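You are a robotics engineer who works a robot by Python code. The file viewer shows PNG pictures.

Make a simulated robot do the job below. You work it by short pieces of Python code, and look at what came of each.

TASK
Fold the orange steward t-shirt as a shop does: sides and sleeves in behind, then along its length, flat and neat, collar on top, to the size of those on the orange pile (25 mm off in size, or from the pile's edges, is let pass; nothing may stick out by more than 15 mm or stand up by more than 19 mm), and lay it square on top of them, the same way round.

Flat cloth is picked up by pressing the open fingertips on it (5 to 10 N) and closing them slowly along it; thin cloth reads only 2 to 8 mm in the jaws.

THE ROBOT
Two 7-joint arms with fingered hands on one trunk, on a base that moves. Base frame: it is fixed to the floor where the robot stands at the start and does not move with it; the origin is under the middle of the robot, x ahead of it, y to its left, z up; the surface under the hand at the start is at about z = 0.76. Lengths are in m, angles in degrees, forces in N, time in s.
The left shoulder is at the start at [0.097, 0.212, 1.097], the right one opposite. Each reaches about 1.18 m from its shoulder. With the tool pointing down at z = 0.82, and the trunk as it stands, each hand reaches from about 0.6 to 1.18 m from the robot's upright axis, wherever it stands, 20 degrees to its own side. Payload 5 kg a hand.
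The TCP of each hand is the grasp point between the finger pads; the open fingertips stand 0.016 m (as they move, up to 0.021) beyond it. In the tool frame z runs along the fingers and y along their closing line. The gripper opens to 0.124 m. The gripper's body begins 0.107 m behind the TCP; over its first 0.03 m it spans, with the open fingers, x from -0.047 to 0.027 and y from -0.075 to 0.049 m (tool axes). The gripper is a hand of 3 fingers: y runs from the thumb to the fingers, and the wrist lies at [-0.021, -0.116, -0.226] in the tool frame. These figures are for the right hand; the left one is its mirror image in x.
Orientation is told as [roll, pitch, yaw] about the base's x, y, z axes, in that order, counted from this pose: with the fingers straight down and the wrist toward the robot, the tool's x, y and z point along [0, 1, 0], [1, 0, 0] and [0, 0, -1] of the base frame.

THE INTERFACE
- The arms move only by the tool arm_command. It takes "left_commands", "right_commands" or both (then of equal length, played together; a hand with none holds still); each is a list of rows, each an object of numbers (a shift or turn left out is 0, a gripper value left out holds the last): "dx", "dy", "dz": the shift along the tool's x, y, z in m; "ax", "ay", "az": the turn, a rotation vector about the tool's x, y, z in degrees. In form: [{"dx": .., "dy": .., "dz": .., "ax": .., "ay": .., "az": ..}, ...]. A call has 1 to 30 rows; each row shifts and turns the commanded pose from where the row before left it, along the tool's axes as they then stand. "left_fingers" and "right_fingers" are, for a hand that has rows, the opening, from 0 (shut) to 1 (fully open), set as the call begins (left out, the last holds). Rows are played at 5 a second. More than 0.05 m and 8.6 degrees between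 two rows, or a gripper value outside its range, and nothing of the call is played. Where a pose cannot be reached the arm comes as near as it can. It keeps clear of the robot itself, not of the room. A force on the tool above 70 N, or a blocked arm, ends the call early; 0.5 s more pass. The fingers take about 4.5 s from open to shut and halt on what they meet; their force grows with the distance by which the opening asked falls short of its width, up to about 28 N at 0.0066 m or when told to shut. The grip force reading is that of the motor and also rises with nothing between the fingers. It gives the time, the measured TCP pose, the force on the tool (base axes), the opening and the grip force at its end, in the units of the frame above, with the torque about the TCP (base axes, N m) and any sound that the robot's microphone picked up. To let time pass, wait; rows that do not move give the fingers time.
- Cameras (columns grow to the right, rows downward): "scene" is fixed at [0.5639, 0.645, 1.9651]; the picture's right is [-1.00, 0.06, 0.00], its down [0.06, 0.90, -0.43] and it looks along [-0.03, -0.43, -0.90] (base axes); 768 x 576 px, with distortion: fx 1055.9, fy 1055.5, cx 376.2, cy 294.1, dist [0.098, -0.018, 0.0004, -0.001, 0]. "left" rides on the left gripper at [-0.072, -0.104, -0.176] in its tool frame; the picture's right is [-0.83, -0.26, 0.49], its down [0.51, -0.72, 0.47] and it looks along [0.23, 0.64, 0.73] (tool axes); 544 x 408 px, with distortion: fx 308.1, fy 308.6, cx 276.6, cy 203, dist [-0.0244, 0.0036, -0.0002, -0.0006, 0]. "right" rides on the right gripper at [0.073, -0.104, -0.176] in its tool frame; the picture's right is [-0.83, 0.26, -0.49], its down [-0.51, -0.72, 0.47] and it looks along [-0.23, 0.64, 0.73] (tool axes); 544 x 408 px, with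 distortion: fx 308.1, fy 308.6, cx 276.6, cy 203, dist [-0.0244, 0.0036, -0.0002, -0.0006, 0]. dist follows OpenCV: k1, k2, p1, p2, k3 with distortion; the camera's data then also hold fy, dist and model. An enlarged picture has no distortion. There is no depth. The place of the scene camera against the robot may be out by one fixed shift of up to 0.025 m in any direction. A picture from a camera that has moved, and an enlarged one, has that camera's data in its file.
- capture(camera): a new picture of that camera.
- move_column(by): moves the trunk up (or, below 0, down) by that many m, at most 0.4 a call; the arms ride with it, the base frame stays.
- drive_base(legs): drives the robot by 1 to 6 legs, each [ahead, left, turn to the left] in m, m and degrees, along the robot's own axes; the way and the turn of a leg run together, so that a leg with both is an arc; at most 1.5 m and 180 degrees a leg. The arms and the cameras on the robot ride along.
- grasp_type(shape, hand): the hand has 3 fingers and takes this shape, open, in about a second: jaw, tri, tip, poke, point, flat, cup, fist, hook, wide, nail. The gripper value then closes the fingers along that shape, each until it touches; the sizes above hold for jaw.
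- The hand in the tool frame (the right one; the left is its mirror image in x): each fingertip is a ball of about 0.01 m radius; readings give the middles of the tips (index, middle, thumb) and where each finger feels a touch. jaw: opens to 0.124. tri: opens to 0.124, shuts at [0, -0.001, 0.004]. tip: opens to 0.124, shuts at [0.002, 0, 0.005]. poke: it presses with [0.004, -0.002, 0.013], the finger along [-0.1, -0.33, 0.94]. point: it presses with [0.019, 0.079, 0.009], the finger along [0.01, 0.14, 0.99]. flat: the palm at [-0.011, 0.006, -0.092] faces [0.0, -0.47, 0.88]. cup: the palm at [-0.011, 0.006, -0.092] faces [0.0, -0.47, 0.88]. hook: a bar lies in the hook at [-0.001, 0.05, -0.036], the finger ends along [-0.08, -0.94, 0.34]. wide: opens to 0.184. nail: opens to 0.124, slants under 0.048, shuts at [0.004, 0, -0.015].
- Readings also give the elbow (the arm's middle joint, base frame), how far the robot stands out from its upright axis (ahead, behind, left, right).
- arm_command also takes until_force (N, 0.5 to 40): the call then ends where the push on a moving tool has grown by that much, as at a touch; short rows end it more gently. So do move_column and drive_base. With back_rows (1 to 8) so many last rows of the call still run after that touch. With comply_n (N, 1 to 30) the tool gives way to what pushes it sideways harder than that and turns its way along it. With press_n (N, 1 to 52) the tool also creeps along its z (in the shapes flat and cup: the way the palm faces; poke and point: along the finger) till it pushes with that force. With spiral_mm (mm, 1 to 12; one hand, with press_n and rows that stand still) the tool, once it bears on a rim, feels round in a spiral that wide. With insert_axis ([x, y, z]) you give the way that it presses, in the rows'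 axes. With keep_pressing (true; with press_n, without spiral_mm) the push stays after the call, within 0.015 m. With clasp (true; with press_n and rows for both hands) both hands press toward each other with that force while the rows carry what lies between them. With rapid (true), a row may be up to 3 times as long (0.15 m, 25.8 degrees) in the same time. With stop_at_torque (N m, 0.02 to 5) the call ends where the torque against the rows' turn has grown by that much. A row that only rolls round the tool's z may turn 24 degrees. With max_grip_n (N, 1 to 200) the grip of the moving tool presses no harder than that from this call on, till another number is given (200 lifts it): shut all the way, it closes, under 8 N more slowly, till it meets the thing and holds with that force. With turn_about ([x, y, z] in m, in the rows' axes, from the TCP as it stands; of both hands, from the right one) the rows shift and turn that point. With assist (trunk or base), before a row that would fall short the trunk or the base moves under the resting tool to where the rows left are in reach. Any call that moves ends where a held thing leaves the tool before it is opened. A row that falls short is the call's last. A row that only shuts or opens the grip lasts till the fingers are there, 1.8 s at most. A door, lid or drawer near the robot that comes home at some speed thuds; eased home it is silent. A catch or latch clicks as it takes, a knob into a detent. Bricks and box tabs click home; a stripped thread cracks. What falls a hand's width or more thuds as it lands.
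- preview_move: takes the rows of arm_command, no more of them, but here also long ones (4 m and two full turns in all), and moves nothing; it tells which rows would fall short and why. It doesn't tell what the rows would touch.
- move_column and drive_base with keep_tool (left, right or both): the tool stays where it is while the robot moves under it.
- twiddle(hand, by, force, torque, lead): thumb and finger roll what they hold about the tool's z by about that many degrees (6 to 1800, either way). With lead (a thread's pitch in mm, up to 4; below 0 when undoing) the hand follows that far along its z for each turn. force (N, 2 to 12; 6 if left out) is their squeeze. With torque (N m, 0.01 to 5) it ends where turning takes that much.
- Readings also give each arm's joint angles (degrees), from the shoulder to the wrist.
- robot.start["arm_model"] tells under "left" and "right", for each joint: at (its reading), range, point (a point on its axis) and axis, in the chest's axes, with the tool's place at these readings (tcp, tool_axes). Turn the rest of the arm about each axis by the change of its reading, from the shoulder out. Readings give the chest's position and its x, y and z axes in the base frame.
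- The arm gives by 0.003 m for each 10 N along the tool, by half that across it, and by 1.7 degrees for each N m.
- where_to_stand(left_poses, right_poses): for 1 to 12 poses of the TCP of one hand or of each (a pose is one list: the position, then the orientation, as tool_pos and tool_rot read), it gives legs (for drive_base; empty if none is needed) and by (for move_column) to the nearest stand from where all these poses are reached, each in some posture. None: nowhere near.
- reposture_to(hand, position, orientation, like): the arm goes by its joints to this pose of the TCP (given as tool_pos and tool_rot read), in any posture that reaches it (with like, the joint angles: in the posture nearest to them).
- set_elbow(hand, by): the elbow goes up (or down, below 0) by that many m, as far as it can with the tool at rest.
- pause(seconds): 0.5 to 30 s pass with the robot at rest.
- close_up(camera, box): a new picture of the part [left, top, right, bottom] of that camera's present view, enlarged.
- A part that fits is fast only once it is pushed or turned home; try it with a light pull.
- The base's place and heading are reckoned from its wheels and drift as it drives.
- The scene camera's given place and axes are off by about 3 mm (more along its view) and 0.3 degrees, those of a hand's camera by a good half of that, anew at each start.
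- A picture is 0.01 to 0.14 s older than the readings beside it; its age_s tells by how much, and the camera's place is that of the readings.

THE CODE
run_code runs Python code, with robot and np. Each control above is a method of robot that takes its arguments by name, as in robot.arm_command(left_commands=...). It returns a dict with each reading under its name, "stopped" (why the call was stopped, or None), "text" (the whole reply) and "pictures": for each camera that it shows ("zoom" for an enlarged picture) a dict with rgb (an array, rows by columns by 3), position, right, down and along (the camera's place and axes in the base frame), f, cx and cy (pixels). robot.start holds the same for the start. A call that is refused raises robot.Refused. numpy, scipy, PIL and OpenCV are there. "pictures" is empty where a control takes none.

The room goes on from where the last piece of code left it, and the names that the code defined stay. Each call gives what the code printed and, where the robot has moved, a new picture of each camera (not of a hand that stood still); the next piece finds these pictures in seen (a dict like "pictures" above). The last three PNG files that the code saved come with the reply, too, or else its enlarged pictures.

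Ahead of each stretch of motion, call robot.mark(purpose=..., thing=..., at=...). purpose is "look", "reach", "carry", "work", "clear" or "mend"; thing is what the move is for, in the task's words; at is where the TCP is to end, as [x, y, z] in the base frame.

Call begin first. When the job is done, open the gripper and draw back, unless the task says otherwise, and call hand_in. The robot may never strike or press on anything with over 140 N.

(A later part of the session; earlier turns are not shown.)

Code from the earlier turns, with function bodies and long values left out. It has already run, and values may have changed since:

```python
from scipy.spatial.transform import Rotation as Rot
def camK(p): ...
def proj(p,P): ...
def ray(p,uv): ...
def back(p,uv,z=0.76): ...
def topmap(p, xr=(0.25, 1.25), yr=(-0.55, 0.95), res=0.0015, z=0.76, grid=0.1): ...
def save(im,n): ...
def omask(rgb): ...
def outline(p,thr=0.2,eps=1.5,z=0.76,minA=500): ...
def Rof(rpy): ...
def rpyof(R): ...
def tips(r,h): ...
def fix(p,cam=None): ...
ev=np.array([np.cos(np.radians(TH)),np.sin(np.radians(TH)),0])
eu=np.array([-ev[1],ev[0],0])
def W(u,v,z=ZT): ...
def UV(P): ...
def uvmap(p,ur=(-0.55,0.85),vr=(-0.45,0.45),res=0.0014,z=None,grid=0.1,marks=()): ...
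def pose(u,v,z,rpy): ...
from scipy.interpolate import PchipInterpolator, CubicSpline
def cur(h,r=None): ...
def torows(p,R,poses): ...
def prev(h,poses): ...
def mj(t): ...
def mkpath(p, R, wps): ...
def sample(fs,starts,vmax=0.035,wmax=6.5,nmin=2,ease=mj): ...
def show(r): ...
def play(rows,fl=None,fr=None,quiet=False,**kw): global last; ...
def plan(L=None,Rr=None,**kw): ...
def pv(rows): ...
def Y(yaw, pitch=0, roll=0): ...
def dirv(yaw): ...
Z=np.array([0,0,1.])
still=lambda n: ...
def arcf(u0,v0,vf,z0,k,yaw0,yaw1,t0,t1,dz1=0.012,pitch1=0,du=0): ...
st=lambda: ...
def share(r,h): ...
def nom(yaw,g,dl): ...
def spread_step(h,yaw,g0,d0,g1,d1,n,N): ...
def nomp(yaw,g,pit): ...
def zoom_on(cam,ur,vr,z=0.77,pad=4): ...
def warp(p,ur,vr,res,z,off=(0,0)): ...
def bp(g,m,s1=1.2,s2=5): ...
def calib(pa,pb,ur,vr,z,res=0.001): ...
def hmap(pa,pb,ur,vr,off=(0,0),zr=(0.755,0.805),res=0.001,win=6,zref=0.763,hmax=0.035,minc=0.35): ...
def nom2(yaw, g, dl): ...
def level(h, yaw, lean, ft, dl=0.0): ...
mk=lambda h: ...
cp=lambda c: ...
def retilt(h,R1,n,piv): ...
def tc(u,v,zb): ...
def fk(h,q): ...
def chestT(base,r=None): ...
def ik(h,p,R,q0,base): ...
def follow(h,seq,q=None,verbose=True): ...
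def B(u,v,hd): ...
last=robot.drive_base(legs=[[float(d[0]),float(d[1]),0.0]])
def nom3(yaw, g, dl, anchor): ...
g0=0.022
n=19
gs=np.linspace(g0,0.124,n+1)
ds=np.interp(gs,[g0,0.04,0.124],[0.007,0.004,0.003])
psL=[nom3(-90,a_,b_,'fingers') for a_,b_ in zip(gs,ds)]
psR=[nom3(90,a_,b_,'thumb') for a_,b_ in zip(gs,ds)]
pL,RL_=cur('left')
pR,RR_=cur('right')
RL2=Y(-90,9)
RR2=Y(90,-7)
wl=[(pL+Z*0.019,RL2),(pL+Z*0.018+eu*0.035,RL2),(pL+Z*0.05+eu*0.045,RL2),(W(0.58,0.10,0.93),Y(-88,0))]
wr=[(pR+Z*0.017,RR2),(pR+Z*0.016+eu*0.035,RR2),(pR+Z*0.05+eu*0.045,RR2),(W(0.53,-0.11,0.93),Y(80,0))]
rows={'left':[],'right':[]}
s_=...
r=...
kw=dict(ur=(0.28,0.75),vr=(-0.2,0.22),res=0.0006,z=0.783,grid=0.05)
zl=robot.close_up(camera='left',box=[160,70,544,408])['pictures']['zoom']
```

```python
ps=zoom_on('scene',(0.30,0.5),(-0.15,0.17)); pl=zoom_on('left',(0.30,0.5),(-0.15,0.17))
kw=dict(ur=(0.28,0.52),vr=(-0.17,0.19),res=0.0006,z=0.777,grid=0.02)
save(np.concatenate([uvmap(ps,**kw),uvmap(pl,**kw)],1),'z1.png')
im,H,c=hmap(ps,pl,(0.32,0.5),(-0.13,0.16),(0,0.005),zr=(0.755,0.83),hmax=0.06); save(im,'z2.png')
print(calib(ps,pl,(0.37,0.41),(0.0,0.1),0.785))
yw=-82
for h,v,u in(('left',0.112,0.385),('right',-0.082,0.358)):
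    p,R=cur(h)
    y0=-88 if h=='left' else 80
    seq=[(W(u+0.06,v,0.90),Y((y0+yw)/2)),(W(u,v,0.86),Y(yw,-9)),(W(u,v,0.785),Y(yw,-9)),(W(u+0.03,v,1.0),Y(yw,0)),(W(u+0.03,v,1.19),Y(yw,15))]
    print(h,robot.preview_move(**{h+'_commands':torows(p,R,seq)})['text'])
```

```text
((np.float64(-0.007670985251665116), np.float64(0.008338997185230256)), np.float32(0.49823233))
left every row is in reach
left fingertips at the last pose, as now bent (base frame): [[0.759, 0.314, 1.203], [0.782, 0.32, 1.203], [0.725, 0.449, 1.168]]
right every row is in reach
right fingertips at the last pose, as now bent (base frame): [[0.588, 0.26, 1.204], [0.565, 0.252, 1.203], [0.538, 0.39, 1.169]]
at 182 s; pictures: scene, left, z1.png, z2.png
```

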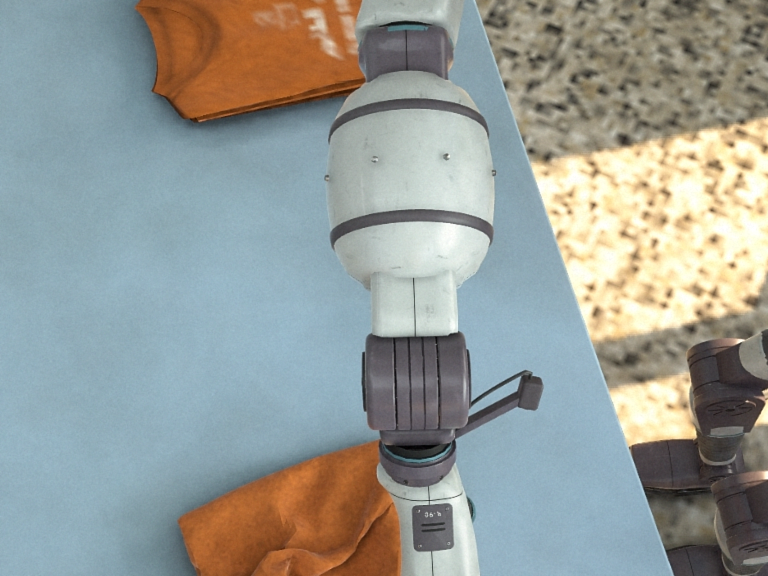

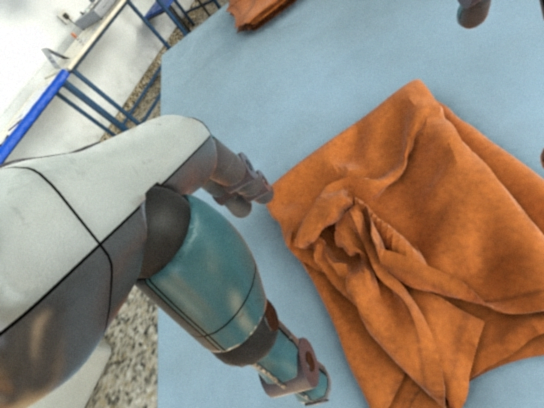

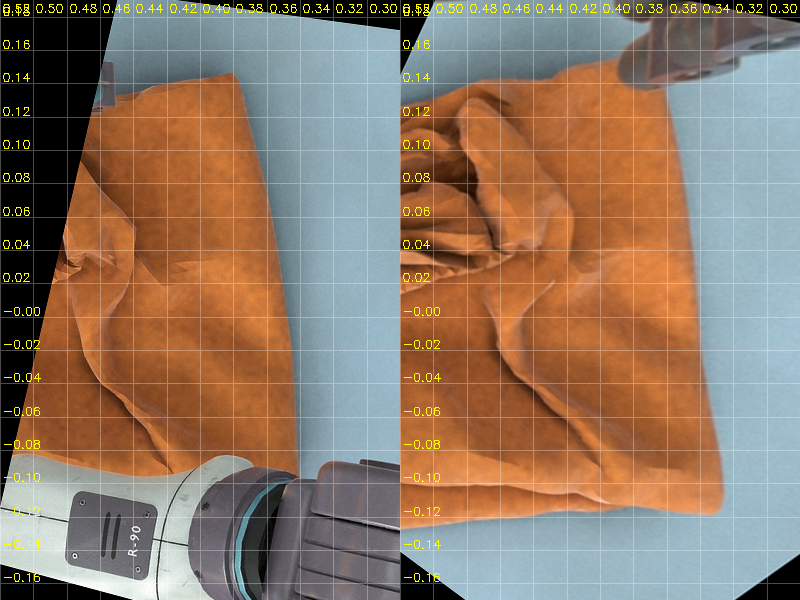

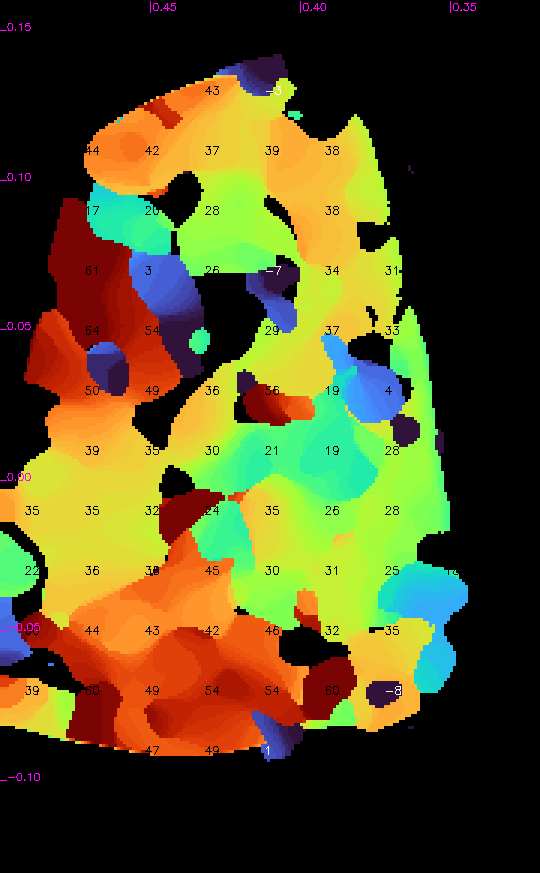

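```python
def trap(t,a=0.15):
    v=1/(1-a)
    return v*t*t/(2*a) if t<a else (1-v*(1-t)**2/(2*a) if t>1-a else v*(t-a/2))
cL=W(0.369+0.021,0.107,0); cR=W(0.341+0.021,-0.086,0)
RL=Y(-86,-8); RR=Y(-77,-8)
rows=plan([(W(0.48,0.14,0.92),Y(-87,-4)),(cL+Z*0.90+ev*0.01,RL),(cL+Z*0.84,RL)],[(W(0.44,-0.12,0.925),Y(10,-3)),(cR+Z*0.89-ev*0.01,Y(-60,-7)),(cR+Z*0.84,RR)],vmax=0.035,wmax=8.0,ease=trap)
if len(rows['left'])<=30 and pv(rows):
    robot.mark(purpose='reach',thing='fold of the folded orange t-shirt',at=[float(a) for a in cR+Z*0.782])
    r=play(rows,fl=0.036/0.124,fr=0.036/0.124)
    kw=dict(ur=(0.28,0.52),vr=(-0.17,0.19),res=0.0007,z=0.783,grid=0.05,marks=mk('left')+mk('right'))
    save(np.concatenate([uvmap(cp('scene'),**kw),uvmap(cp('left'),**kw),uvmap(cp('right'),**kw)],1),'z1.png')
    print(np.round(mk('left'),4),np.round(mk('right'),4))
```

```text
25 rows: every row is in reach
left uv [0.3909 0.107 ] z 0.8394 rot [0.2, 8.0, -76.5] F [0.5, 0.5, 0.1] w 0.0335 g 0.1 q [60.0, 24.1, -35.9, 74.7, 63.3, -82.2, -51.2]
right uv [ 0.3619 -0.0852] z 0.8395 rot [0.0, 8.2, -67.4] F [0.3, 0.2, 0.4] w 0.0354 g 0.0 q [86.3, 13.1, -97.0, 97.3, 55.6, -107.5, 153.3]
t 189.5 stopped None
[[0.3651 0.1014]
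 [0.3667 0.1236]
 [0.4204 0.1045]] [[ 0.3382 -0.0721]
 [ 0.3327 -0.0945]
 [ 0.39   -0.0915]]
at 189 s; pictures: scene, right, left, z1.png
```

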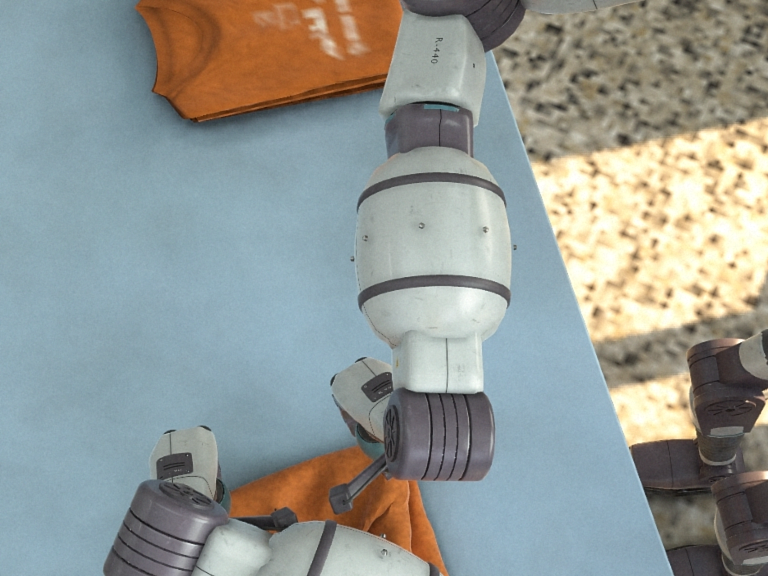

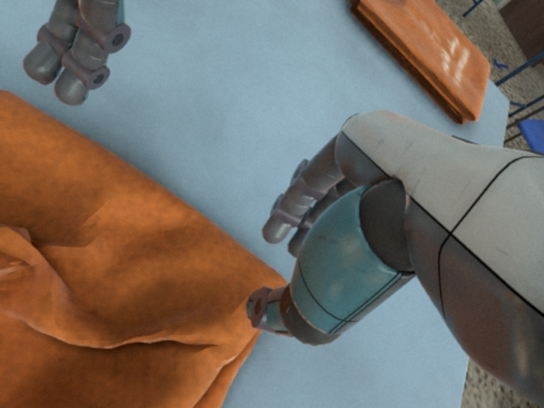

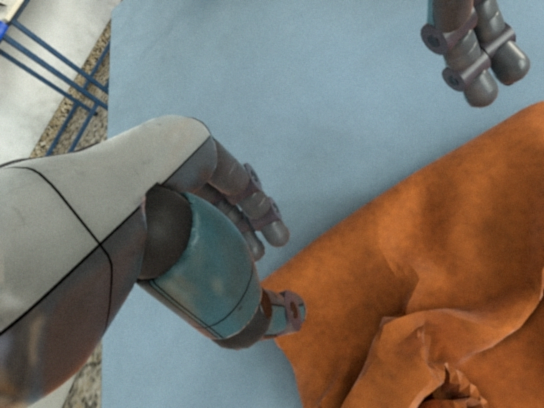

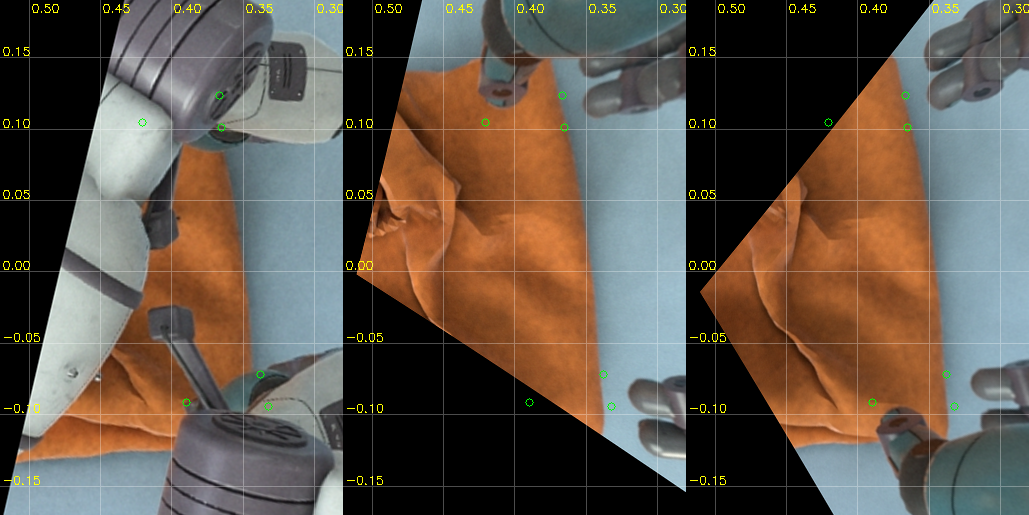

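```python
cL=cL-eu*0.006; cR=cR-eu*0.007
rows=plan([(cL+Z*0.815,RL),(cL+Z*0.789,RL)],[(cR+Z*0.815,RR),(cR+Z*0.786,RR)],vmax=0.015)
r=play(rows)
r=play({'left':still(5),'right':still(5)},press_n=9)
sL,sR=share(r,'left'),share(r,'right'); print(sL,sR)
print(np.c_[UV(tips(r,'left')),tips(r,'left')[:,2]-0.01],np.c_[UV(tips(r,'right')),tips(r,'right')[:,2]-0.01])
save(robot.close_up(camera='left',box=[200,190,440,370])['pictures']['zoom']['rgb'],'z1.png')
save(robot.close_up(camera='right',box=[104,190,344,370])['pictures']['zoom']['rgb'],'z2.png')
```

```text
left uv [0.3837 0.1065] z 0.7886 rot [-0.2, 8.1, -76.9] F [0.0, 0.4, -0.1] w 0.0335 g 0.1 q [58.6, 22.1, -37.0, 69.7, 62.3, -78.6, -54.7]
right uv [ 0.3548 -0.0859] z 0.7863 rot [0.2, 8.1, -67.8] F [0.2, 0.3, 0.8] w 0.0354 g 0.1 q [83.2, 12.8, -99.4, 93.8, 52.1, -103.6, 153.1]
t 191.1 stopped None
left uv [0.3841 0.1065] z 0.7819 rot [-0.2, 7.8, -76.8] F [2.1, -0.1, 9.8] w 0.0355 g 0.0 q [58.4, 21.9, -36.8, 68.7, 62.4, -77.9, -55.5]
right uv [ 0.3554 -0.0865] z 0.7803 rot [0.5, 7.9, -67.8] F [1.9, -0.6, 11.0] w 0.0364 g 0.1 q [82.7, 12.6, -99.6, 93.2, 51.4, -103.3, 153.1]
t 192.6 stopped None
(np.float64(0.08481003005809218), np.float64(9.8)) (np.float64(0.31723356875027253), np.float64(11.0))
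[[0.3574 0.0997 0.7649]
 [0.3598 0.123  0.7627]
 [0.4136 0.1042 0.7723]] [[ 0.3325 -0.0716  0.7614]
 [ 0.3261 -0.096   0.7618]
 [ 0.3834 -0.0926  0.7699]]
at 193 s; pictures: scene, right, left, z1.png, z2.png
```

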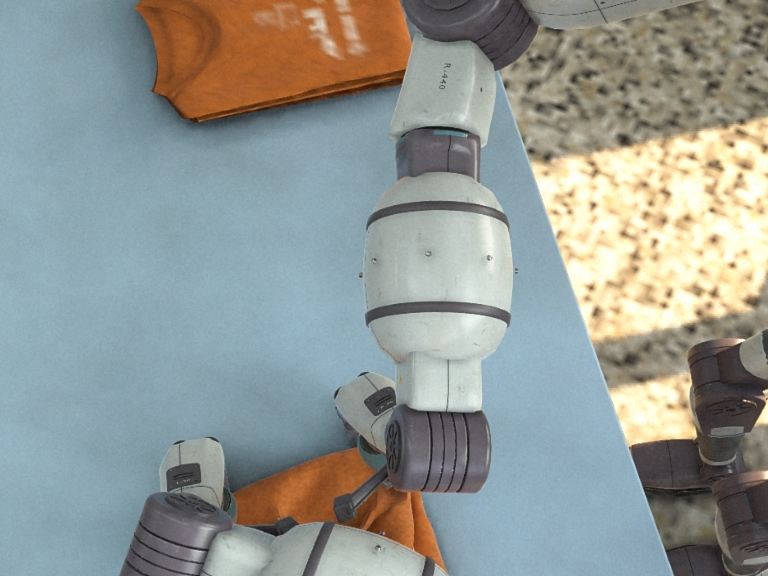

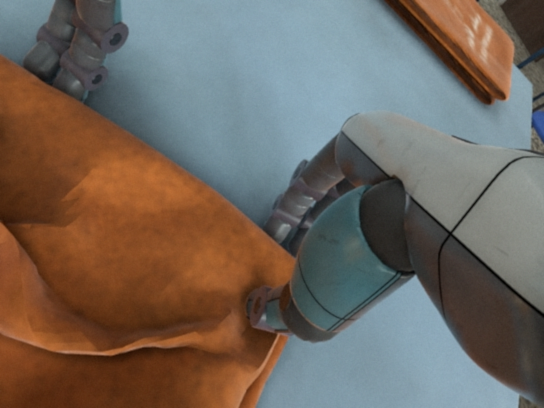

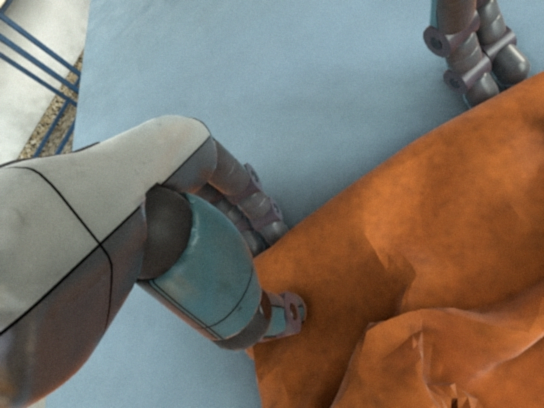

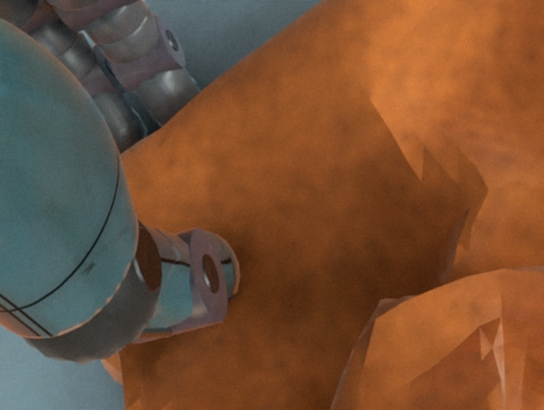

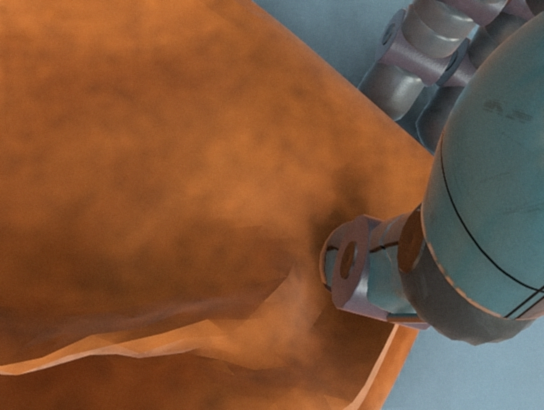

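```python
robot.mark(purpose='work',thing='pinch the fold of the orange t-shirt',at=[float(a) for a in cR+eu*0.014+Z*0.782])
cl=[dict(dy=-0.0024,ax=0.0) for _ in range(6)]
def closerows(h,yaw):
    p,R=cur(h); n=7
    return torows(p,R,[(p-dirv(yaw)*0.014*(i+1)/n+Z*0.0005*(i+1)/n,Y(yaw,-8-4*(i+1)/n)) for i in range(n)])+still(4)
r=play({'left':closerows('left',-86),'right':closerows('right',-77)},fl=0,fr=0,press_n=8)
print(r['left_fingertips'],r['right_fingertips'])
save(robot.close_up(camera='left',box=[200,190,440,370])['pictures']['zoom']['rgb'],'z1.png')
save(robot.close_up(camera='right',box=[104,190,344,370])['pictures']['zoom']['rgb'],'z2.png')
```

```text
left uv [0.399  0.1043] z 0.7805 rot [0.1, 12.4, -76.7] F [-0.4, 0.2, 7.3] w 0.0026 g 28.5 q [59.1, 22.6, -38.6, 69.5, 59.6, -79.8, -53.4]
right uv [ 0.3706 -0.0902] z 0.7797 rot [-0.4, 12.3, -68.0] F [-0.1, -0.3, 7.1] w 0.0003 g 27.7 q [81.6, 13.0, -97.5, 93.2, 53.0, -101.2, 152.0]
t 195.8 stopped None
[[-0.0068, 0.008, 0.0045], [0.0166, 0.0073, 0.006], [0.0019, -0.0166, 0.003]] [[0.012, 0.0061, 0.0057], [-0.0149, 0.0067, 0.0043], [0.0019, -0.0182, 0.0043]]
at 196 s; pictures: scene, right, left, z1.png, z2.png
```

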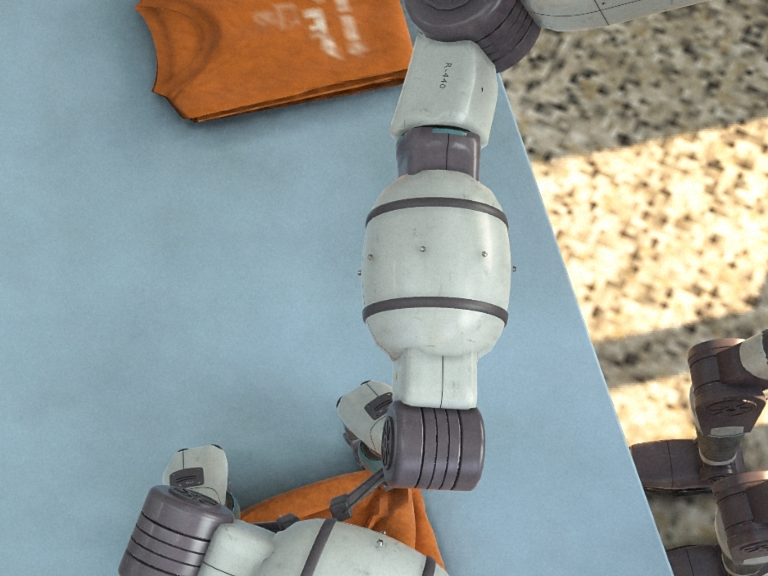

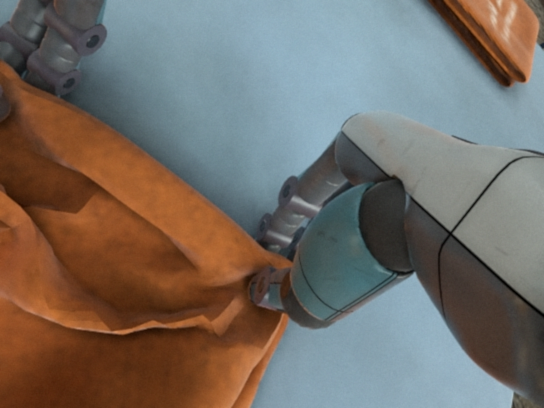

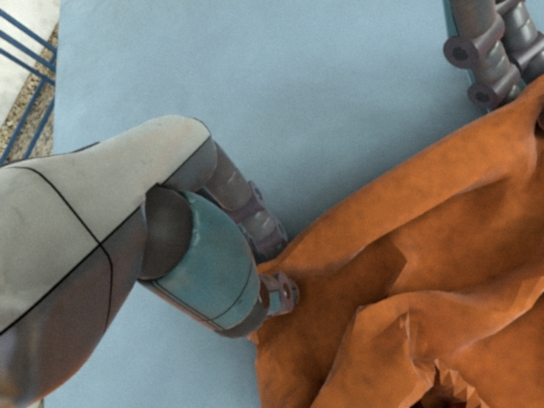

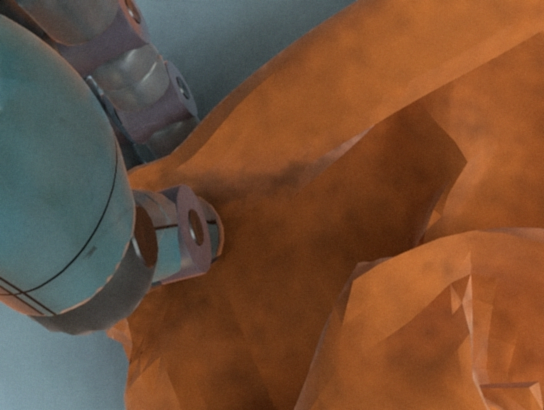

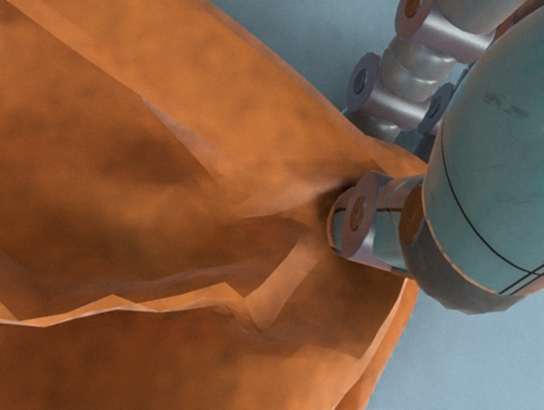

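```python
pL,RL_=cur('left'); pR,RR_=cur('right')
d1=Z*0.06+eu*0.008; d2=Z*0.405+eu*0.03
rows=plan([(pL+d1,Y(-86,-8)),(pL+d2,Y(-86,14))],[(pR+d1,Y(-77,-8)),(pR+d2,Y(-77,14))],vmax=0.03)
if pv(rows):
    robot.mark(purpose='carry',thing='folded orange t-shirt',at=[float(a) for a in W(-0.38,-0.25,0.83)])
    r=play(rows)
```

```text
21 rows: every row is in reach
left uv [0.4309 0.1055] z 1.1806 rot [-0.2, -13.8, -76.7] F [-0.7, 0.3, -0.7] w 0.0 g 27.2 q [71.1, 29.5, -19.0, 86.1, 85.2, -94.8, -40.7]
right uv [ 0.402  -0.0897] z 1.1805 rot [-0.1, -14.0, -67.5] F [0.9, -0.2, -1.0] w 0.0 g 27.2 q [133.0, -3.4, -109.9, 97.9, 96.9, -115.2, 158.5]
t 201.2 stopped None
at 201 s; pictures: scene, right, left
```

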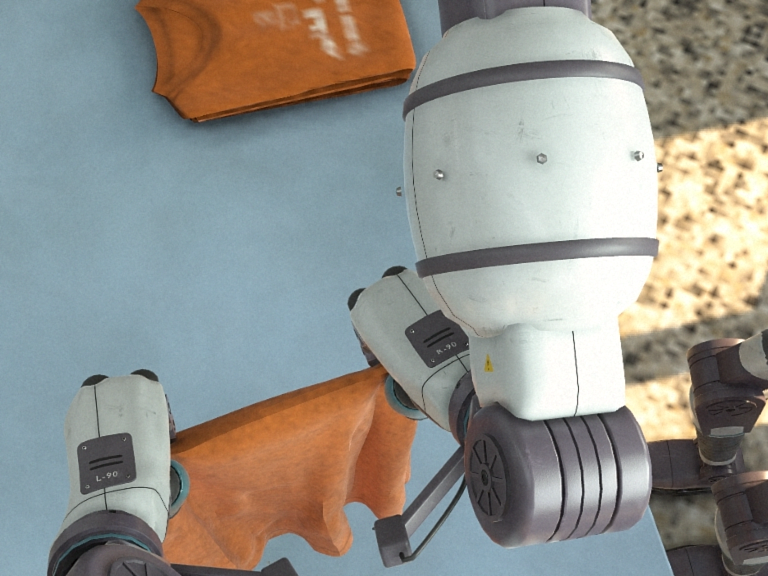

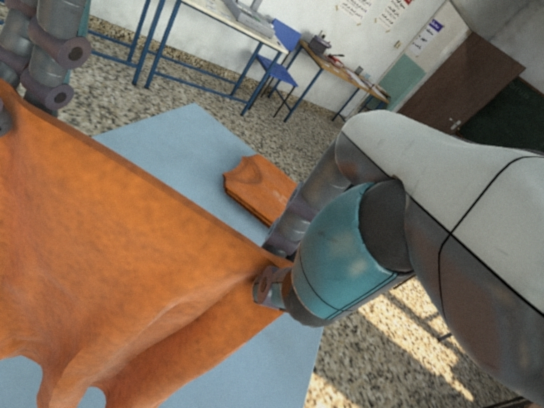

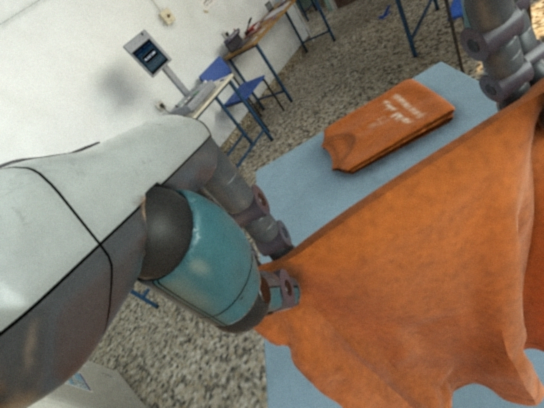

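```python
save(robot.close_up(camera='scene',box=[140,351,440,576])['pictures']['zoom']['rgb'],'z1.png')
save(robot.close_up(camera='left',box=[240,180,544,408])['pictures']['zoom']['rgb'],'z2.png')
save(robot.close_up(camera='right',box=[0,180,304,408])['pictures']['zoom']['rgb'],'z3.png')
```

```text
at 202 s; pictures: z1.png, z2.png, z3.png
```

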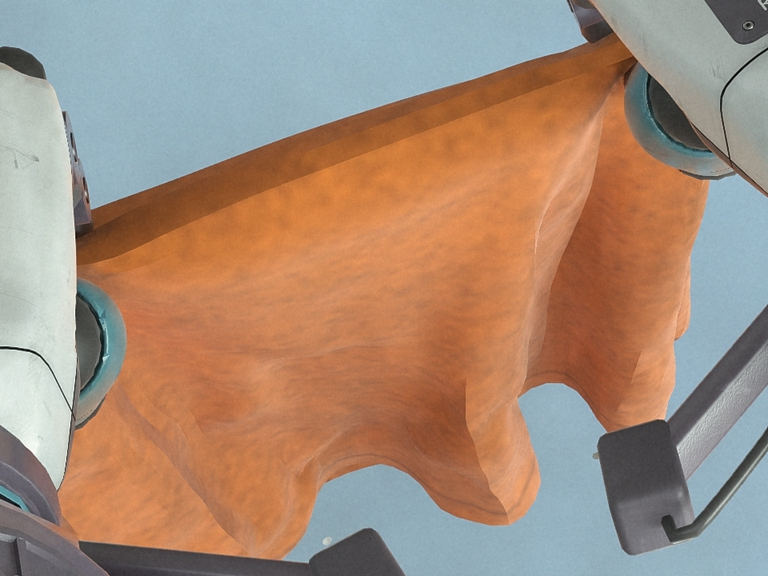

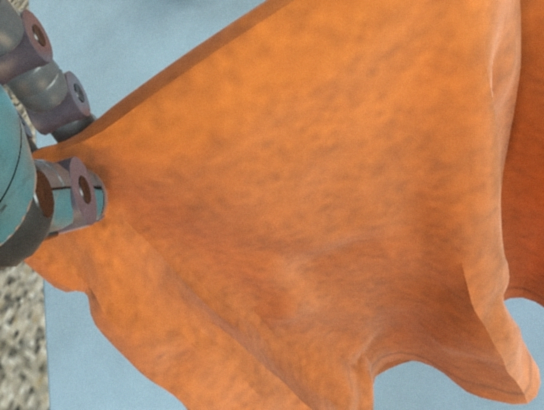

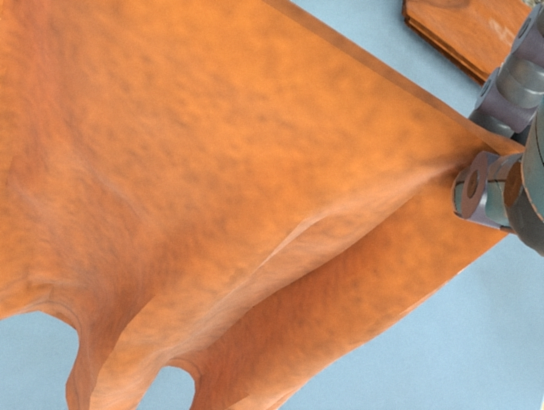

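```python
zS=robot.close_up(camera='scene',box=[140,351,440,576])['pictures']['zoom']
zL=robot.close_up(camera='left',box=[240,180,544,408])['pictures']['zoom']
zR=robot.close_up(camera='right',box=[0,180,304,408])['pictures']['zoom']
def tri(obs):
    A=np.zeros((3,3)); b=np.zeros(3); rs=[]
    for p,uv in obs:
        c,d=ray(fix(p),[uv]); d=d[0]; M=np.eye(3)-np.outer(d,d); A+=M; b+=M@c; rs.append((M,c))
    X=np.linalg.solve(A,b); return np.r_[UV(X)[0],X[2]],[round(float(np.linalg.norm(M@(X-c))),4) for M,c in rs]
print(tri([(zS,(380,464)),(zL,(410,361)),(zR,(35,312))]))
print(tri([(zS,(555,383)),(zL,(515,298)),(zR,(175,367))]))
print(tri([(zS,(505,524)),(zL,(525,403))]))
hem=[(690,340),(675,345),(668,415),(615,432),(585,400),(555,383),(520,398),(540,480),(505,524),(445,508),(415,478),(380,464),(325,482),(305,535),(275,558)]
for z in(0.84,0.87):
    w=UV(back(fix(zS),hem,z)); print(z,np.round(w,3).tolist(),np.linalg.norm(np.diff(w,axis=0),axis=1).sum())
print(np.round(UV(back(zL,[(30,260),(90,295),(90,320),(130,370),(190,408),(375,400)],0.87)),3))
```

```text
(array([0.4737, 0.0252, 0.9885]), [0.004, 0.0036, 0.0008])
(array([ 0.4371, -0.0427,  0.9101]), [0.0069, 0.0031, 0.0038])
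(array([ 0.4679, -0.0197,  0.8219]), [0.0017, 0.0017])
0.84 [[0.416, -0.112], [0.416, -0.105], [0.445, -0.095], [0.447, -0.072], [0.431, -0.063], [0.421, -0.052], [0.424, -0.037], [0.459, -0.037], [0.473, -0.02], [0.461, 0.003], [0.447, 0.013], [0.438, 0.026], [0.44, 0.049], [0.459, 0.061], [0.466, 0.075]] 0.287541929207999
0.87 [[0.423, -0.109], [0.424, -0.103], [0.452, -0.093], [0.453, -0.07], [0.438, -0.061], [0.428, -0.051], [0.431, -0.036], [0.466, -0.037], [0.48, -0.019], [0.468, 0.003], [0.453, 0.012], [0.445, 0.025], [0.447, 0.048], [0.466, 0.059], [0.472, 0.073]] 0.2798748259494085
[[0.258 0.332]
 [0.319 0.264]
 [0.342 0.267]
 [0.393 0.234]
 [0.431 0.189]
 [0.456 0.062]]
at 202 s; pictures: 309_zoom.png, 310_zoom.png, 311_zoom.png
```

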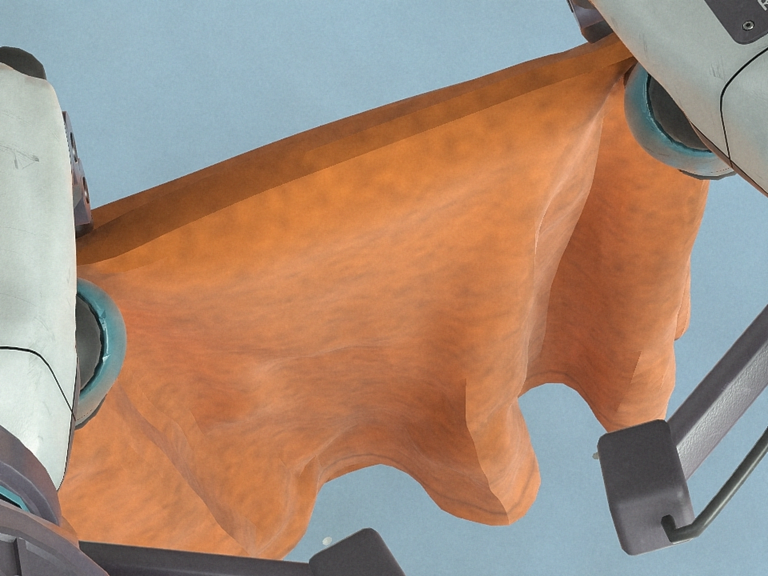

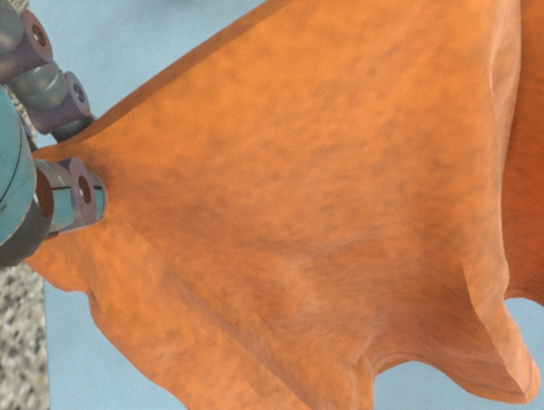

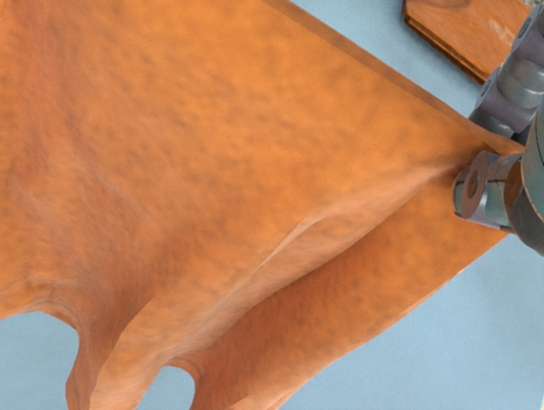

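```python
n_=dirv(-82)*-1; mid=(cur('left')[0]+cur('right')[0])/2
def onplane(p,uv,d=0.0):
    c,r_=ray(fix(p),uv); t=((mid+n_*d-c)@n_)/(r_@n_); X=c+r_*t[:,None]
    return np.round(np.c_[(X-mid)@dirv(8),X[:,2]],3).tolist()
for d in(0.0,0.02,0.04):
    print(d,'far',onplane(zL,[(30,260),(90,295),(90,320),(130,370),(160,385),(190,408)],d))
    print(d,'near',onplane(zR,[(505,232),(440,288),(380,335),(330,360),(280,405)],d))
    print(d,'scene near',onplane(zS,[(708,185),(692,260),(690,330),(675,345),(668,415)],d))
save(robot.close_up(camera='scene',box=[130,466,300,576])['pictures']['zoom']['rgb'],'z1.png')
```

```text
0.0 far [[0.148, 1.134], [0.144, 1.085], [0.157, 1.065], [0.171, 0.993], [0.169, 0.956], [0.172, 0.901]]
0.0 near [[-0.127, 1.146], [-0.129, 1.084], [-0.129, 1.013], [-0.121, 0.954], [-0.124, 0.848]]
0.0 scene near [[-0.128, 0.992], [-0.124, 0.9], [-0.127, 0.791], [-0.12, 0.775], [-0.119, 0.645]]
0.02 far [[0.133, 1.16], [0.13, 1.118], [0.141, 1.1], [0.153, 1.038], [0.151, 1.006], [0.154, 0.959]]
0.02 near [[-0.115, 1.171], [-0.117, 1.117], [-0.117, 1.055], [-0.11, 1.004], [-0.112, 0.912]]
0.02 scene near [[-0.117, 1.06], [-0.114, 0.975], [-0.116, 0.873], [-0.11, 0.858], [-0.109, 0.737]]
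0.04 far [[0.118, 1.186], [0.115, 1.15], [0.125, 1.135], [0.135, 1.083], [0.133, 1.056], [0.135, 1.016]]
0.04 near [[-0.103, 1.195], [-0.105, 1.15], [-0.105, 1.097], [-0.099, 1.054], [-0.101, 0.977]]
0.04 scene near [[-0.106, 1.128], [-0.103, 1.049], [-0.105, 0.955], [-0.1, 0.941], [-0.099, 0.829]]
at 202 s; pictures: z1.png
```

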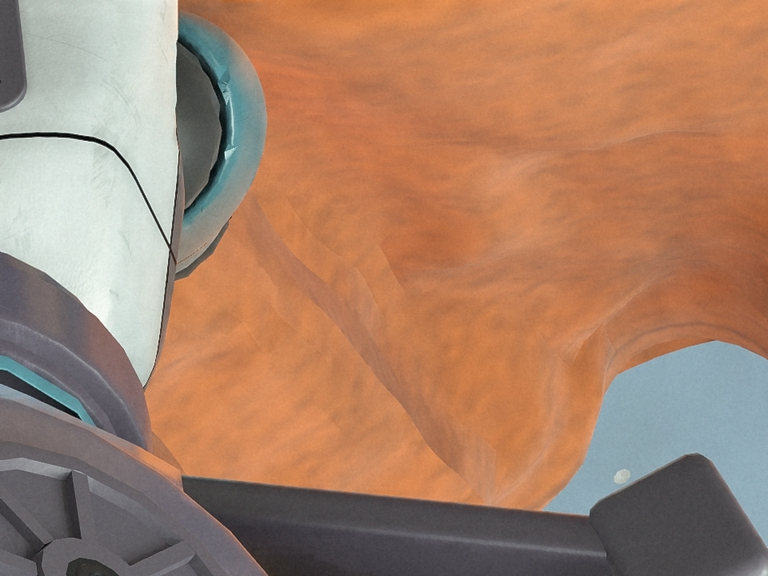

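```python
def shake(h,seq):
    p,R=cur(h); return torows(p,R,[(p+n_*a+Z*b,R) for a,b in seq])
seq=[(-0.02,0.02),(0.015,-0.005),(-0.025,0.02),(0.015,-0.005),(-0.025,0.02),(0.015,-0.005),(-0.015,0.01),(0,0),(0,0),(0,0),(0,0),(0,0)]
rows={h:shake(h,seq) for h in('left','right')}
if pv(rows):
    robot.mark(purpose='mend',thing='shake the hanging orange t-shirt straight',at=[float(a) for a in cur('right')[0]])
    r=play(rows)
    save(robot.close_up(camera='scene',box=[140,351,440,576])['pictures']['zoom']['rgb'],'z1.png')
```

```text
12 rows: every row is in reach
left uv [0.4312 0.1056] z 1.1807 rot [-0.1, -14.1, -76.8] F [-0.1, 0.3, -1.1] w 0.0 g 28.2 q [71.3, 29.6, -18.7, 86.2, 85.5, -94.8, -40.8]
right uv [ 0.402  -0.0899] z 1.1806 rot [-0.1, -14.0, -67.5] F [1.2, -0.3, -0.7] w 0.0 g 28.7 q [133.7, -3.5, -110.0, 98.0, 97.4, -114.9, 158.5]
t 205.0 stopped None
at 205 s; pictures: scene, z1.png
```

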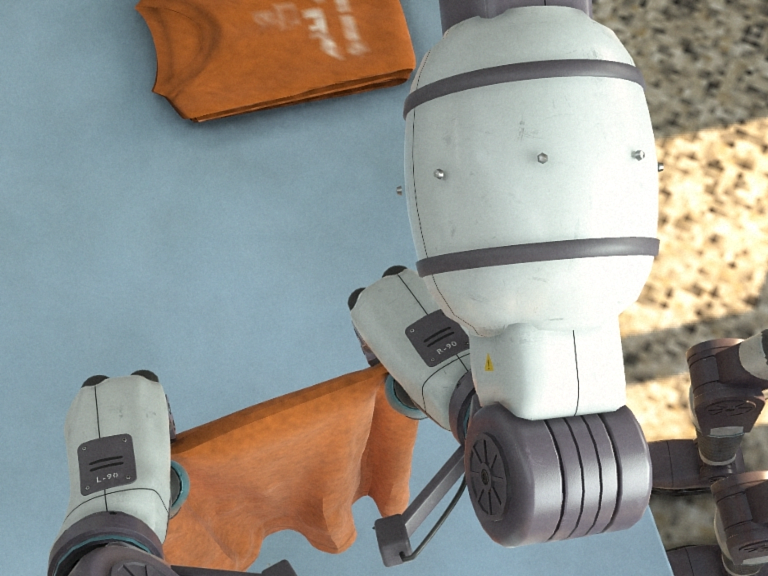

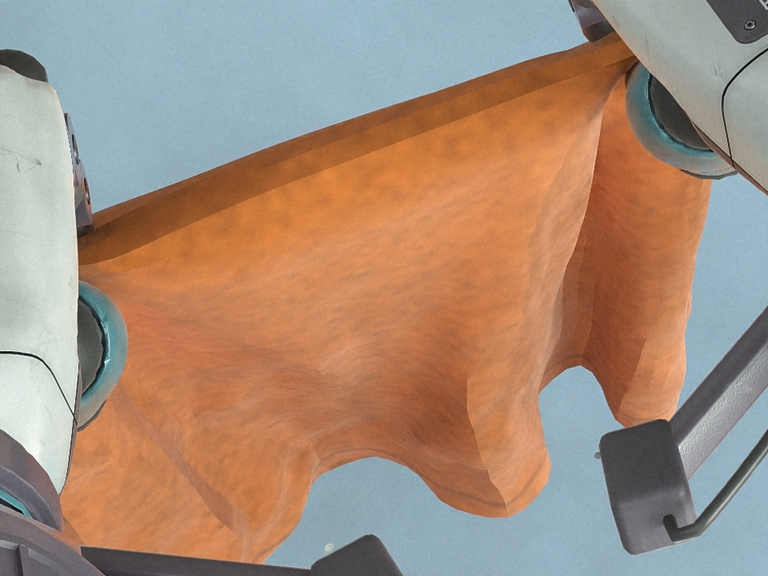

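```python
pL,RL_=cur('left'); pR,RR_=cur('right')
SP=np.linalg.norm((pL-pR)[:2]); a0=np.degrees(np.arctan2((pL-pR)@eu,(pL-pR)@ev)); print(SP,a0)
def pair(u,v,z,ang,pit,sp=None):
    # ang: direction from right to left grip, measured from +v toward +u (90 = laid on the pile)
    sp=SP if sp is None else sp
    c=W(u,v,z); d=dirv(ang)*sp/2
    def Rh(toe): 
        return Rot.from_rotvec(-dirv(ang)*np.radians(pit)).as_matrix()@Y(ang-90+toe)
    return (c+d,Rh(-86+90-a0)),(c-d,Rh(-77+90-a0))
m=UV((pL+pR)/2)[0]; A_,B_=pair(m[0],m[1],1.1806,a0,14)
print(m,np.degrees(Rot.from_matrix(A_[1]@RL_.T).magnitude()),np.degrees(Rot.from_matrix(B_[1]@RR_.T).magnitude()))
bn=tuple(last['robot x, y, heading']); print(UV([bn[0],bn[1],0]))
for bu,bv in((-0.17,-0.76),(-0.22,-0.80)):
    b2=B(bu,bv,-9.3); du=bu-0.38; dv=bv+0.683
    seq=[('turn1',(m[0]-0.01,0.03,1.22,35,14),bn),('turn2',(m[0]+du-0.06,0.09,1.22,65,14),b2),('over',(-0.285,0.12,1.20,91,14),b2),('touch',(-0.285,0.09,1.12,91,16),b2),('half',(-0.287,-0.07,0.97,91,25),b2),('laid',(-0.289,-0.235,0.83,91,35),b2)]
    for k,h in enumerate(('left','right')): follow(h,[(n,*pair(*a)[k],b) for n,a,b in seq])
```

```text
0.19765474950023337 8.493262922504467
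[0.4166 0.0078] 1.2190994008489895 1.0401976312246055
[[ 0.3807 -0.6776]]
left turn1 [68, 33, -15, 99, 69, -89, -16] err 0.0 margin 26
left turn2 [73, 27, -21, 93, 42, -84, 5] err 0.0 margin 31
left over [74, 17, -29, 96, 13, -95, 32] err 0.0 margin 20
left touch [65, 20, -31, 102, 9, -90, 36] err 0.0 margin 25
left half [40, 26, -39, 123, -12, -83, 49] err 0.0 margin 21
left laid [19, 32, -54, 126, -48, -74, 71] err 0.0 margin 18
right turn1 [142, 7, -113, 109, 83, -100, 134] err 0.0 margin 15
right turn2 [138, 18, -121, 97, 64, -68, 98] err 0.0 margin 26
right over [133, 30, -122, 87, 69, -37, 61] err 0.0 margin 25
right touch [126, 34, -120, 95, 50, -39, 74] err 0.0 margin 27
right half [106, 48, -116, 119, 5, -55, 98] err 0.0 margin 25
right laid [85, 52, -125, 126, -37, -71, 113] err 0.0 margin 18
left turn1 [68, 33, -15, 99, 69, -89, -16] err 0.0 margin 26
left turn2 [77, 26, -22, 85, 42, -81, 2] err 0.0 margin 34
left over [75, 20, -27, 91, 16, -90, 29] err 0.0 margin 25
left touch [65, 22, -28, 98, 12, -86, 32] err 0.0 margin 29
left half [38, 28, -32, 121, -7, -77, 45] err 0.0 margin 23
left laid [14, 32, -42, 125, -43, -64, 67] err 0.0 margin 19
right turn1 [142, 7, -113, 109, 83, -100, 134] err 0.0 margin 15
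right turn2 [136, 16, -121, 90, 65, -65, 94] err 0.0 margin 26
right over [130, 23, -119, 79, 71, -39, 59] err 0.0 margin 28
right touch [124, 27, -118, 87, 53, -39, 73] err 0.0 margin 29
right half [106, 40, -114, 113, 8, -56, 98] err 0.0 margin 31
right laid [86, 44, -122, 122, -31, -74, 112] err 0.0 margin 22
at 205 s; pictures: none, as the robot has not moved
```

```python
def pairpath(keys,**kw):
    K=np.array(keys,float)
    d=np.linalg.norm(np.diff(K[:,:3],axis=0),axis=1)+0.002*np.abs(np.diff(K[:,3]))+0.001*np.abs(np.diff(K[:,4]))+1e-6
    s=np.r_[0,np.cumsum(d)]/d.sum(); f=PchipInterpolator(s,K)
    s0=st(); P0_=pair(*K[0]); fs={}
    for k,h in enumerate(('left','right')):
        dp=s0[h][0]-P0_[k][0]; dR=Rot.from_matrix(s0[h][1]@P0_[k][1].T).as_rotvec()
        def g(t,k=k,dp=dp,dR=dR):
            p,R=pair(*f(t))[k]; w=max(0,1-3*t)
            return p+dp*w,Rot.from_rotvec(dR*w).as_matrix()@R
        fs[h]=g
    return sample(fs,s0,**kw)
def pstate(pit):
    pL,_=cur('left'); pR,_=cur('right'); m=UV((pL+pR)/2)[0]
    return (m[0],m[1],(pL[2]+pR[2])/2,np.degrees(np.arctan2((pL-pR)@eu,(pL-pR)@ev)),pit)
rows=pairpath([pstate(14),(0.405,0.05,1.215,30,8)],vmax=0.02,wmax=3.5)
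if pv(rows):
    robot.mark(purpose='carry',thing='folded orange t-shirt',at=[float(a) for a in W(-0.387,-0.235,0.83)])
    r=play(rows)
    save(cp('scene')['rgb'],'z1.png')
    d=W(-0.20,-0.775,0)-np.array([bn[0],bn[1],0]); hd=np.radians(bn[2])
    leg=[float(d[0]*np.cos(hd)+d[1]*np.sin(hd)),float(-d[0]*np.sin(hd)+d[1]*np.cos(hd)),0.0]; print(leg)
    last=robot.drive_base(legs=[leg]); show(last); print(last['robot x, y, heading'])
```

```text
10 rows: every row is in reach
left uv [0.4539 0.1361] z 1.2158 rot [0.6, -8.1, -55.2] F [-0.5, -0.6, -0.5] w 0.0 g 28.0 q [74.6, 32.1, -21.2, 90.2, 71.9, -91.9, -21.7]
right uv [ 0.3555 -0.0359] z 1.2156 rot [-0.6, -8.4, -46.4] F [0.8, 0.5, -0.8] w 0.0 g 27.6 q [139.7, 6.7, -112.6, 103.8, 86.8, -99.4, 134.5]
t 208.8 stopped None
[0.0007906247845740639, -0.5888180363256427, 0.0]
left uv [-0.1195  0.0398] z 1.2151 rot [0.6, -8.1, -55.5] F [-0.3, -0.2, -0.3] w 0.0 g 28.3 q [74.6, 32.1, -21.2, 90.2, 71.9, -91.9, -21.8]
right uv [-0.2175 -0.1327] z 1.2158 rot [-0.5, -8.3, -46.3] F [0.6, 0.0, -0.5] w 0.0 g 27.7 q [139.7, 6.8, -112.5, 104.0, 86.5, -99.2, 134.3]
t 214.7 stopped None
[-0.0316, -0.354, -0.5]
at 215 s; pictures: scene, right, left, z1.png
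```

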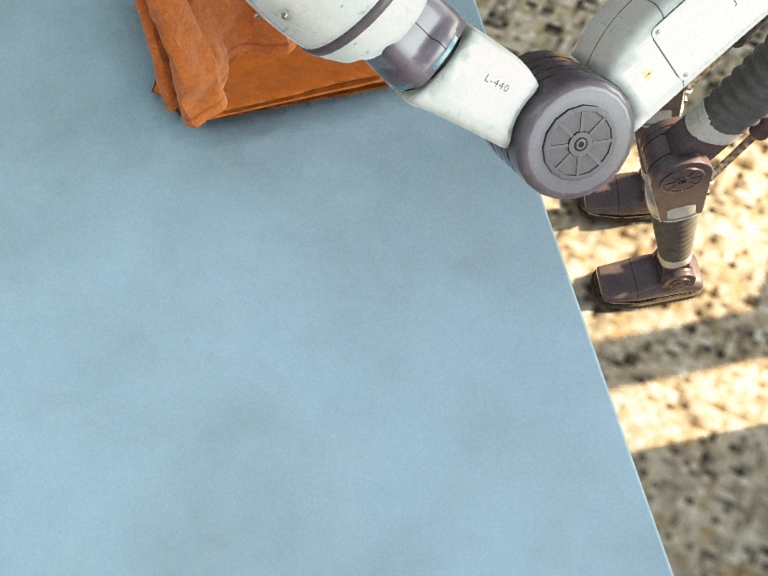

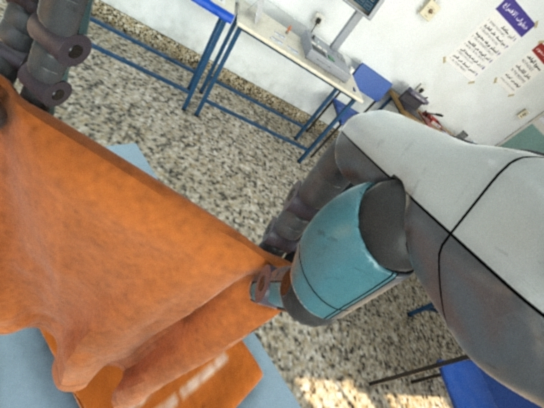

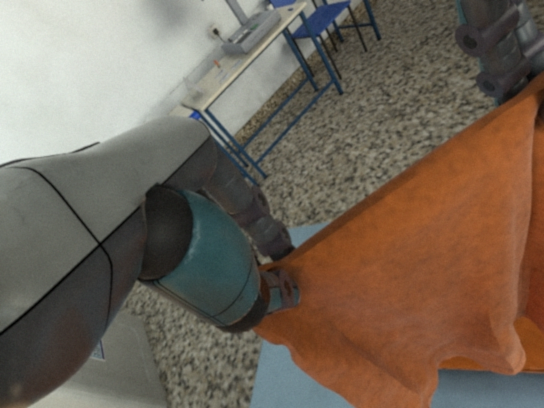

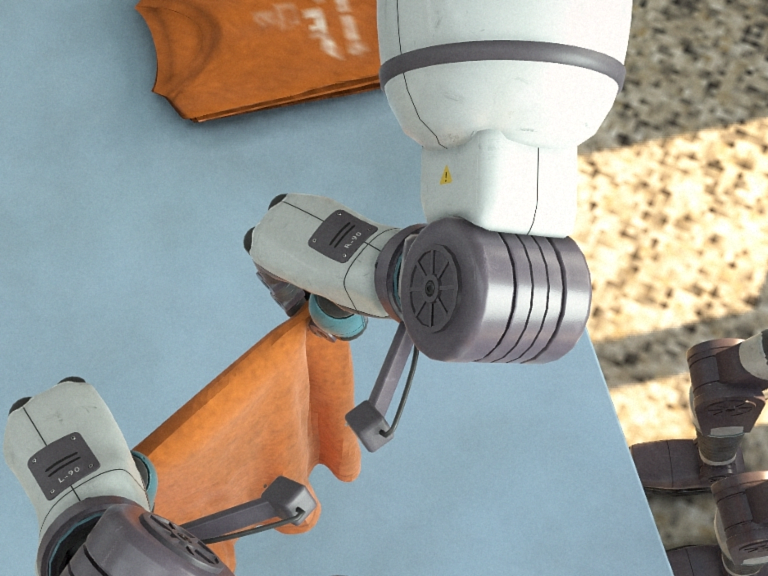

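```python
zS=robot.close_up(camera='scene',box=[115,0,315,150])['pictures']['zoom']
zL=robot.close_up(camera='left',box=[300,225,544,408])['pictures']['zoom']
zR=robot.close_up(camera='right',box=[0,228,240,408])['pictures']['zoom']
save(zS['rgb'],'z1.png');save(zL['rgb'],'z2.png');save(zR['rgb'],'z3.png')
```

```text
at 218 s; pictures: z1.png, z2.png, z3.png
```

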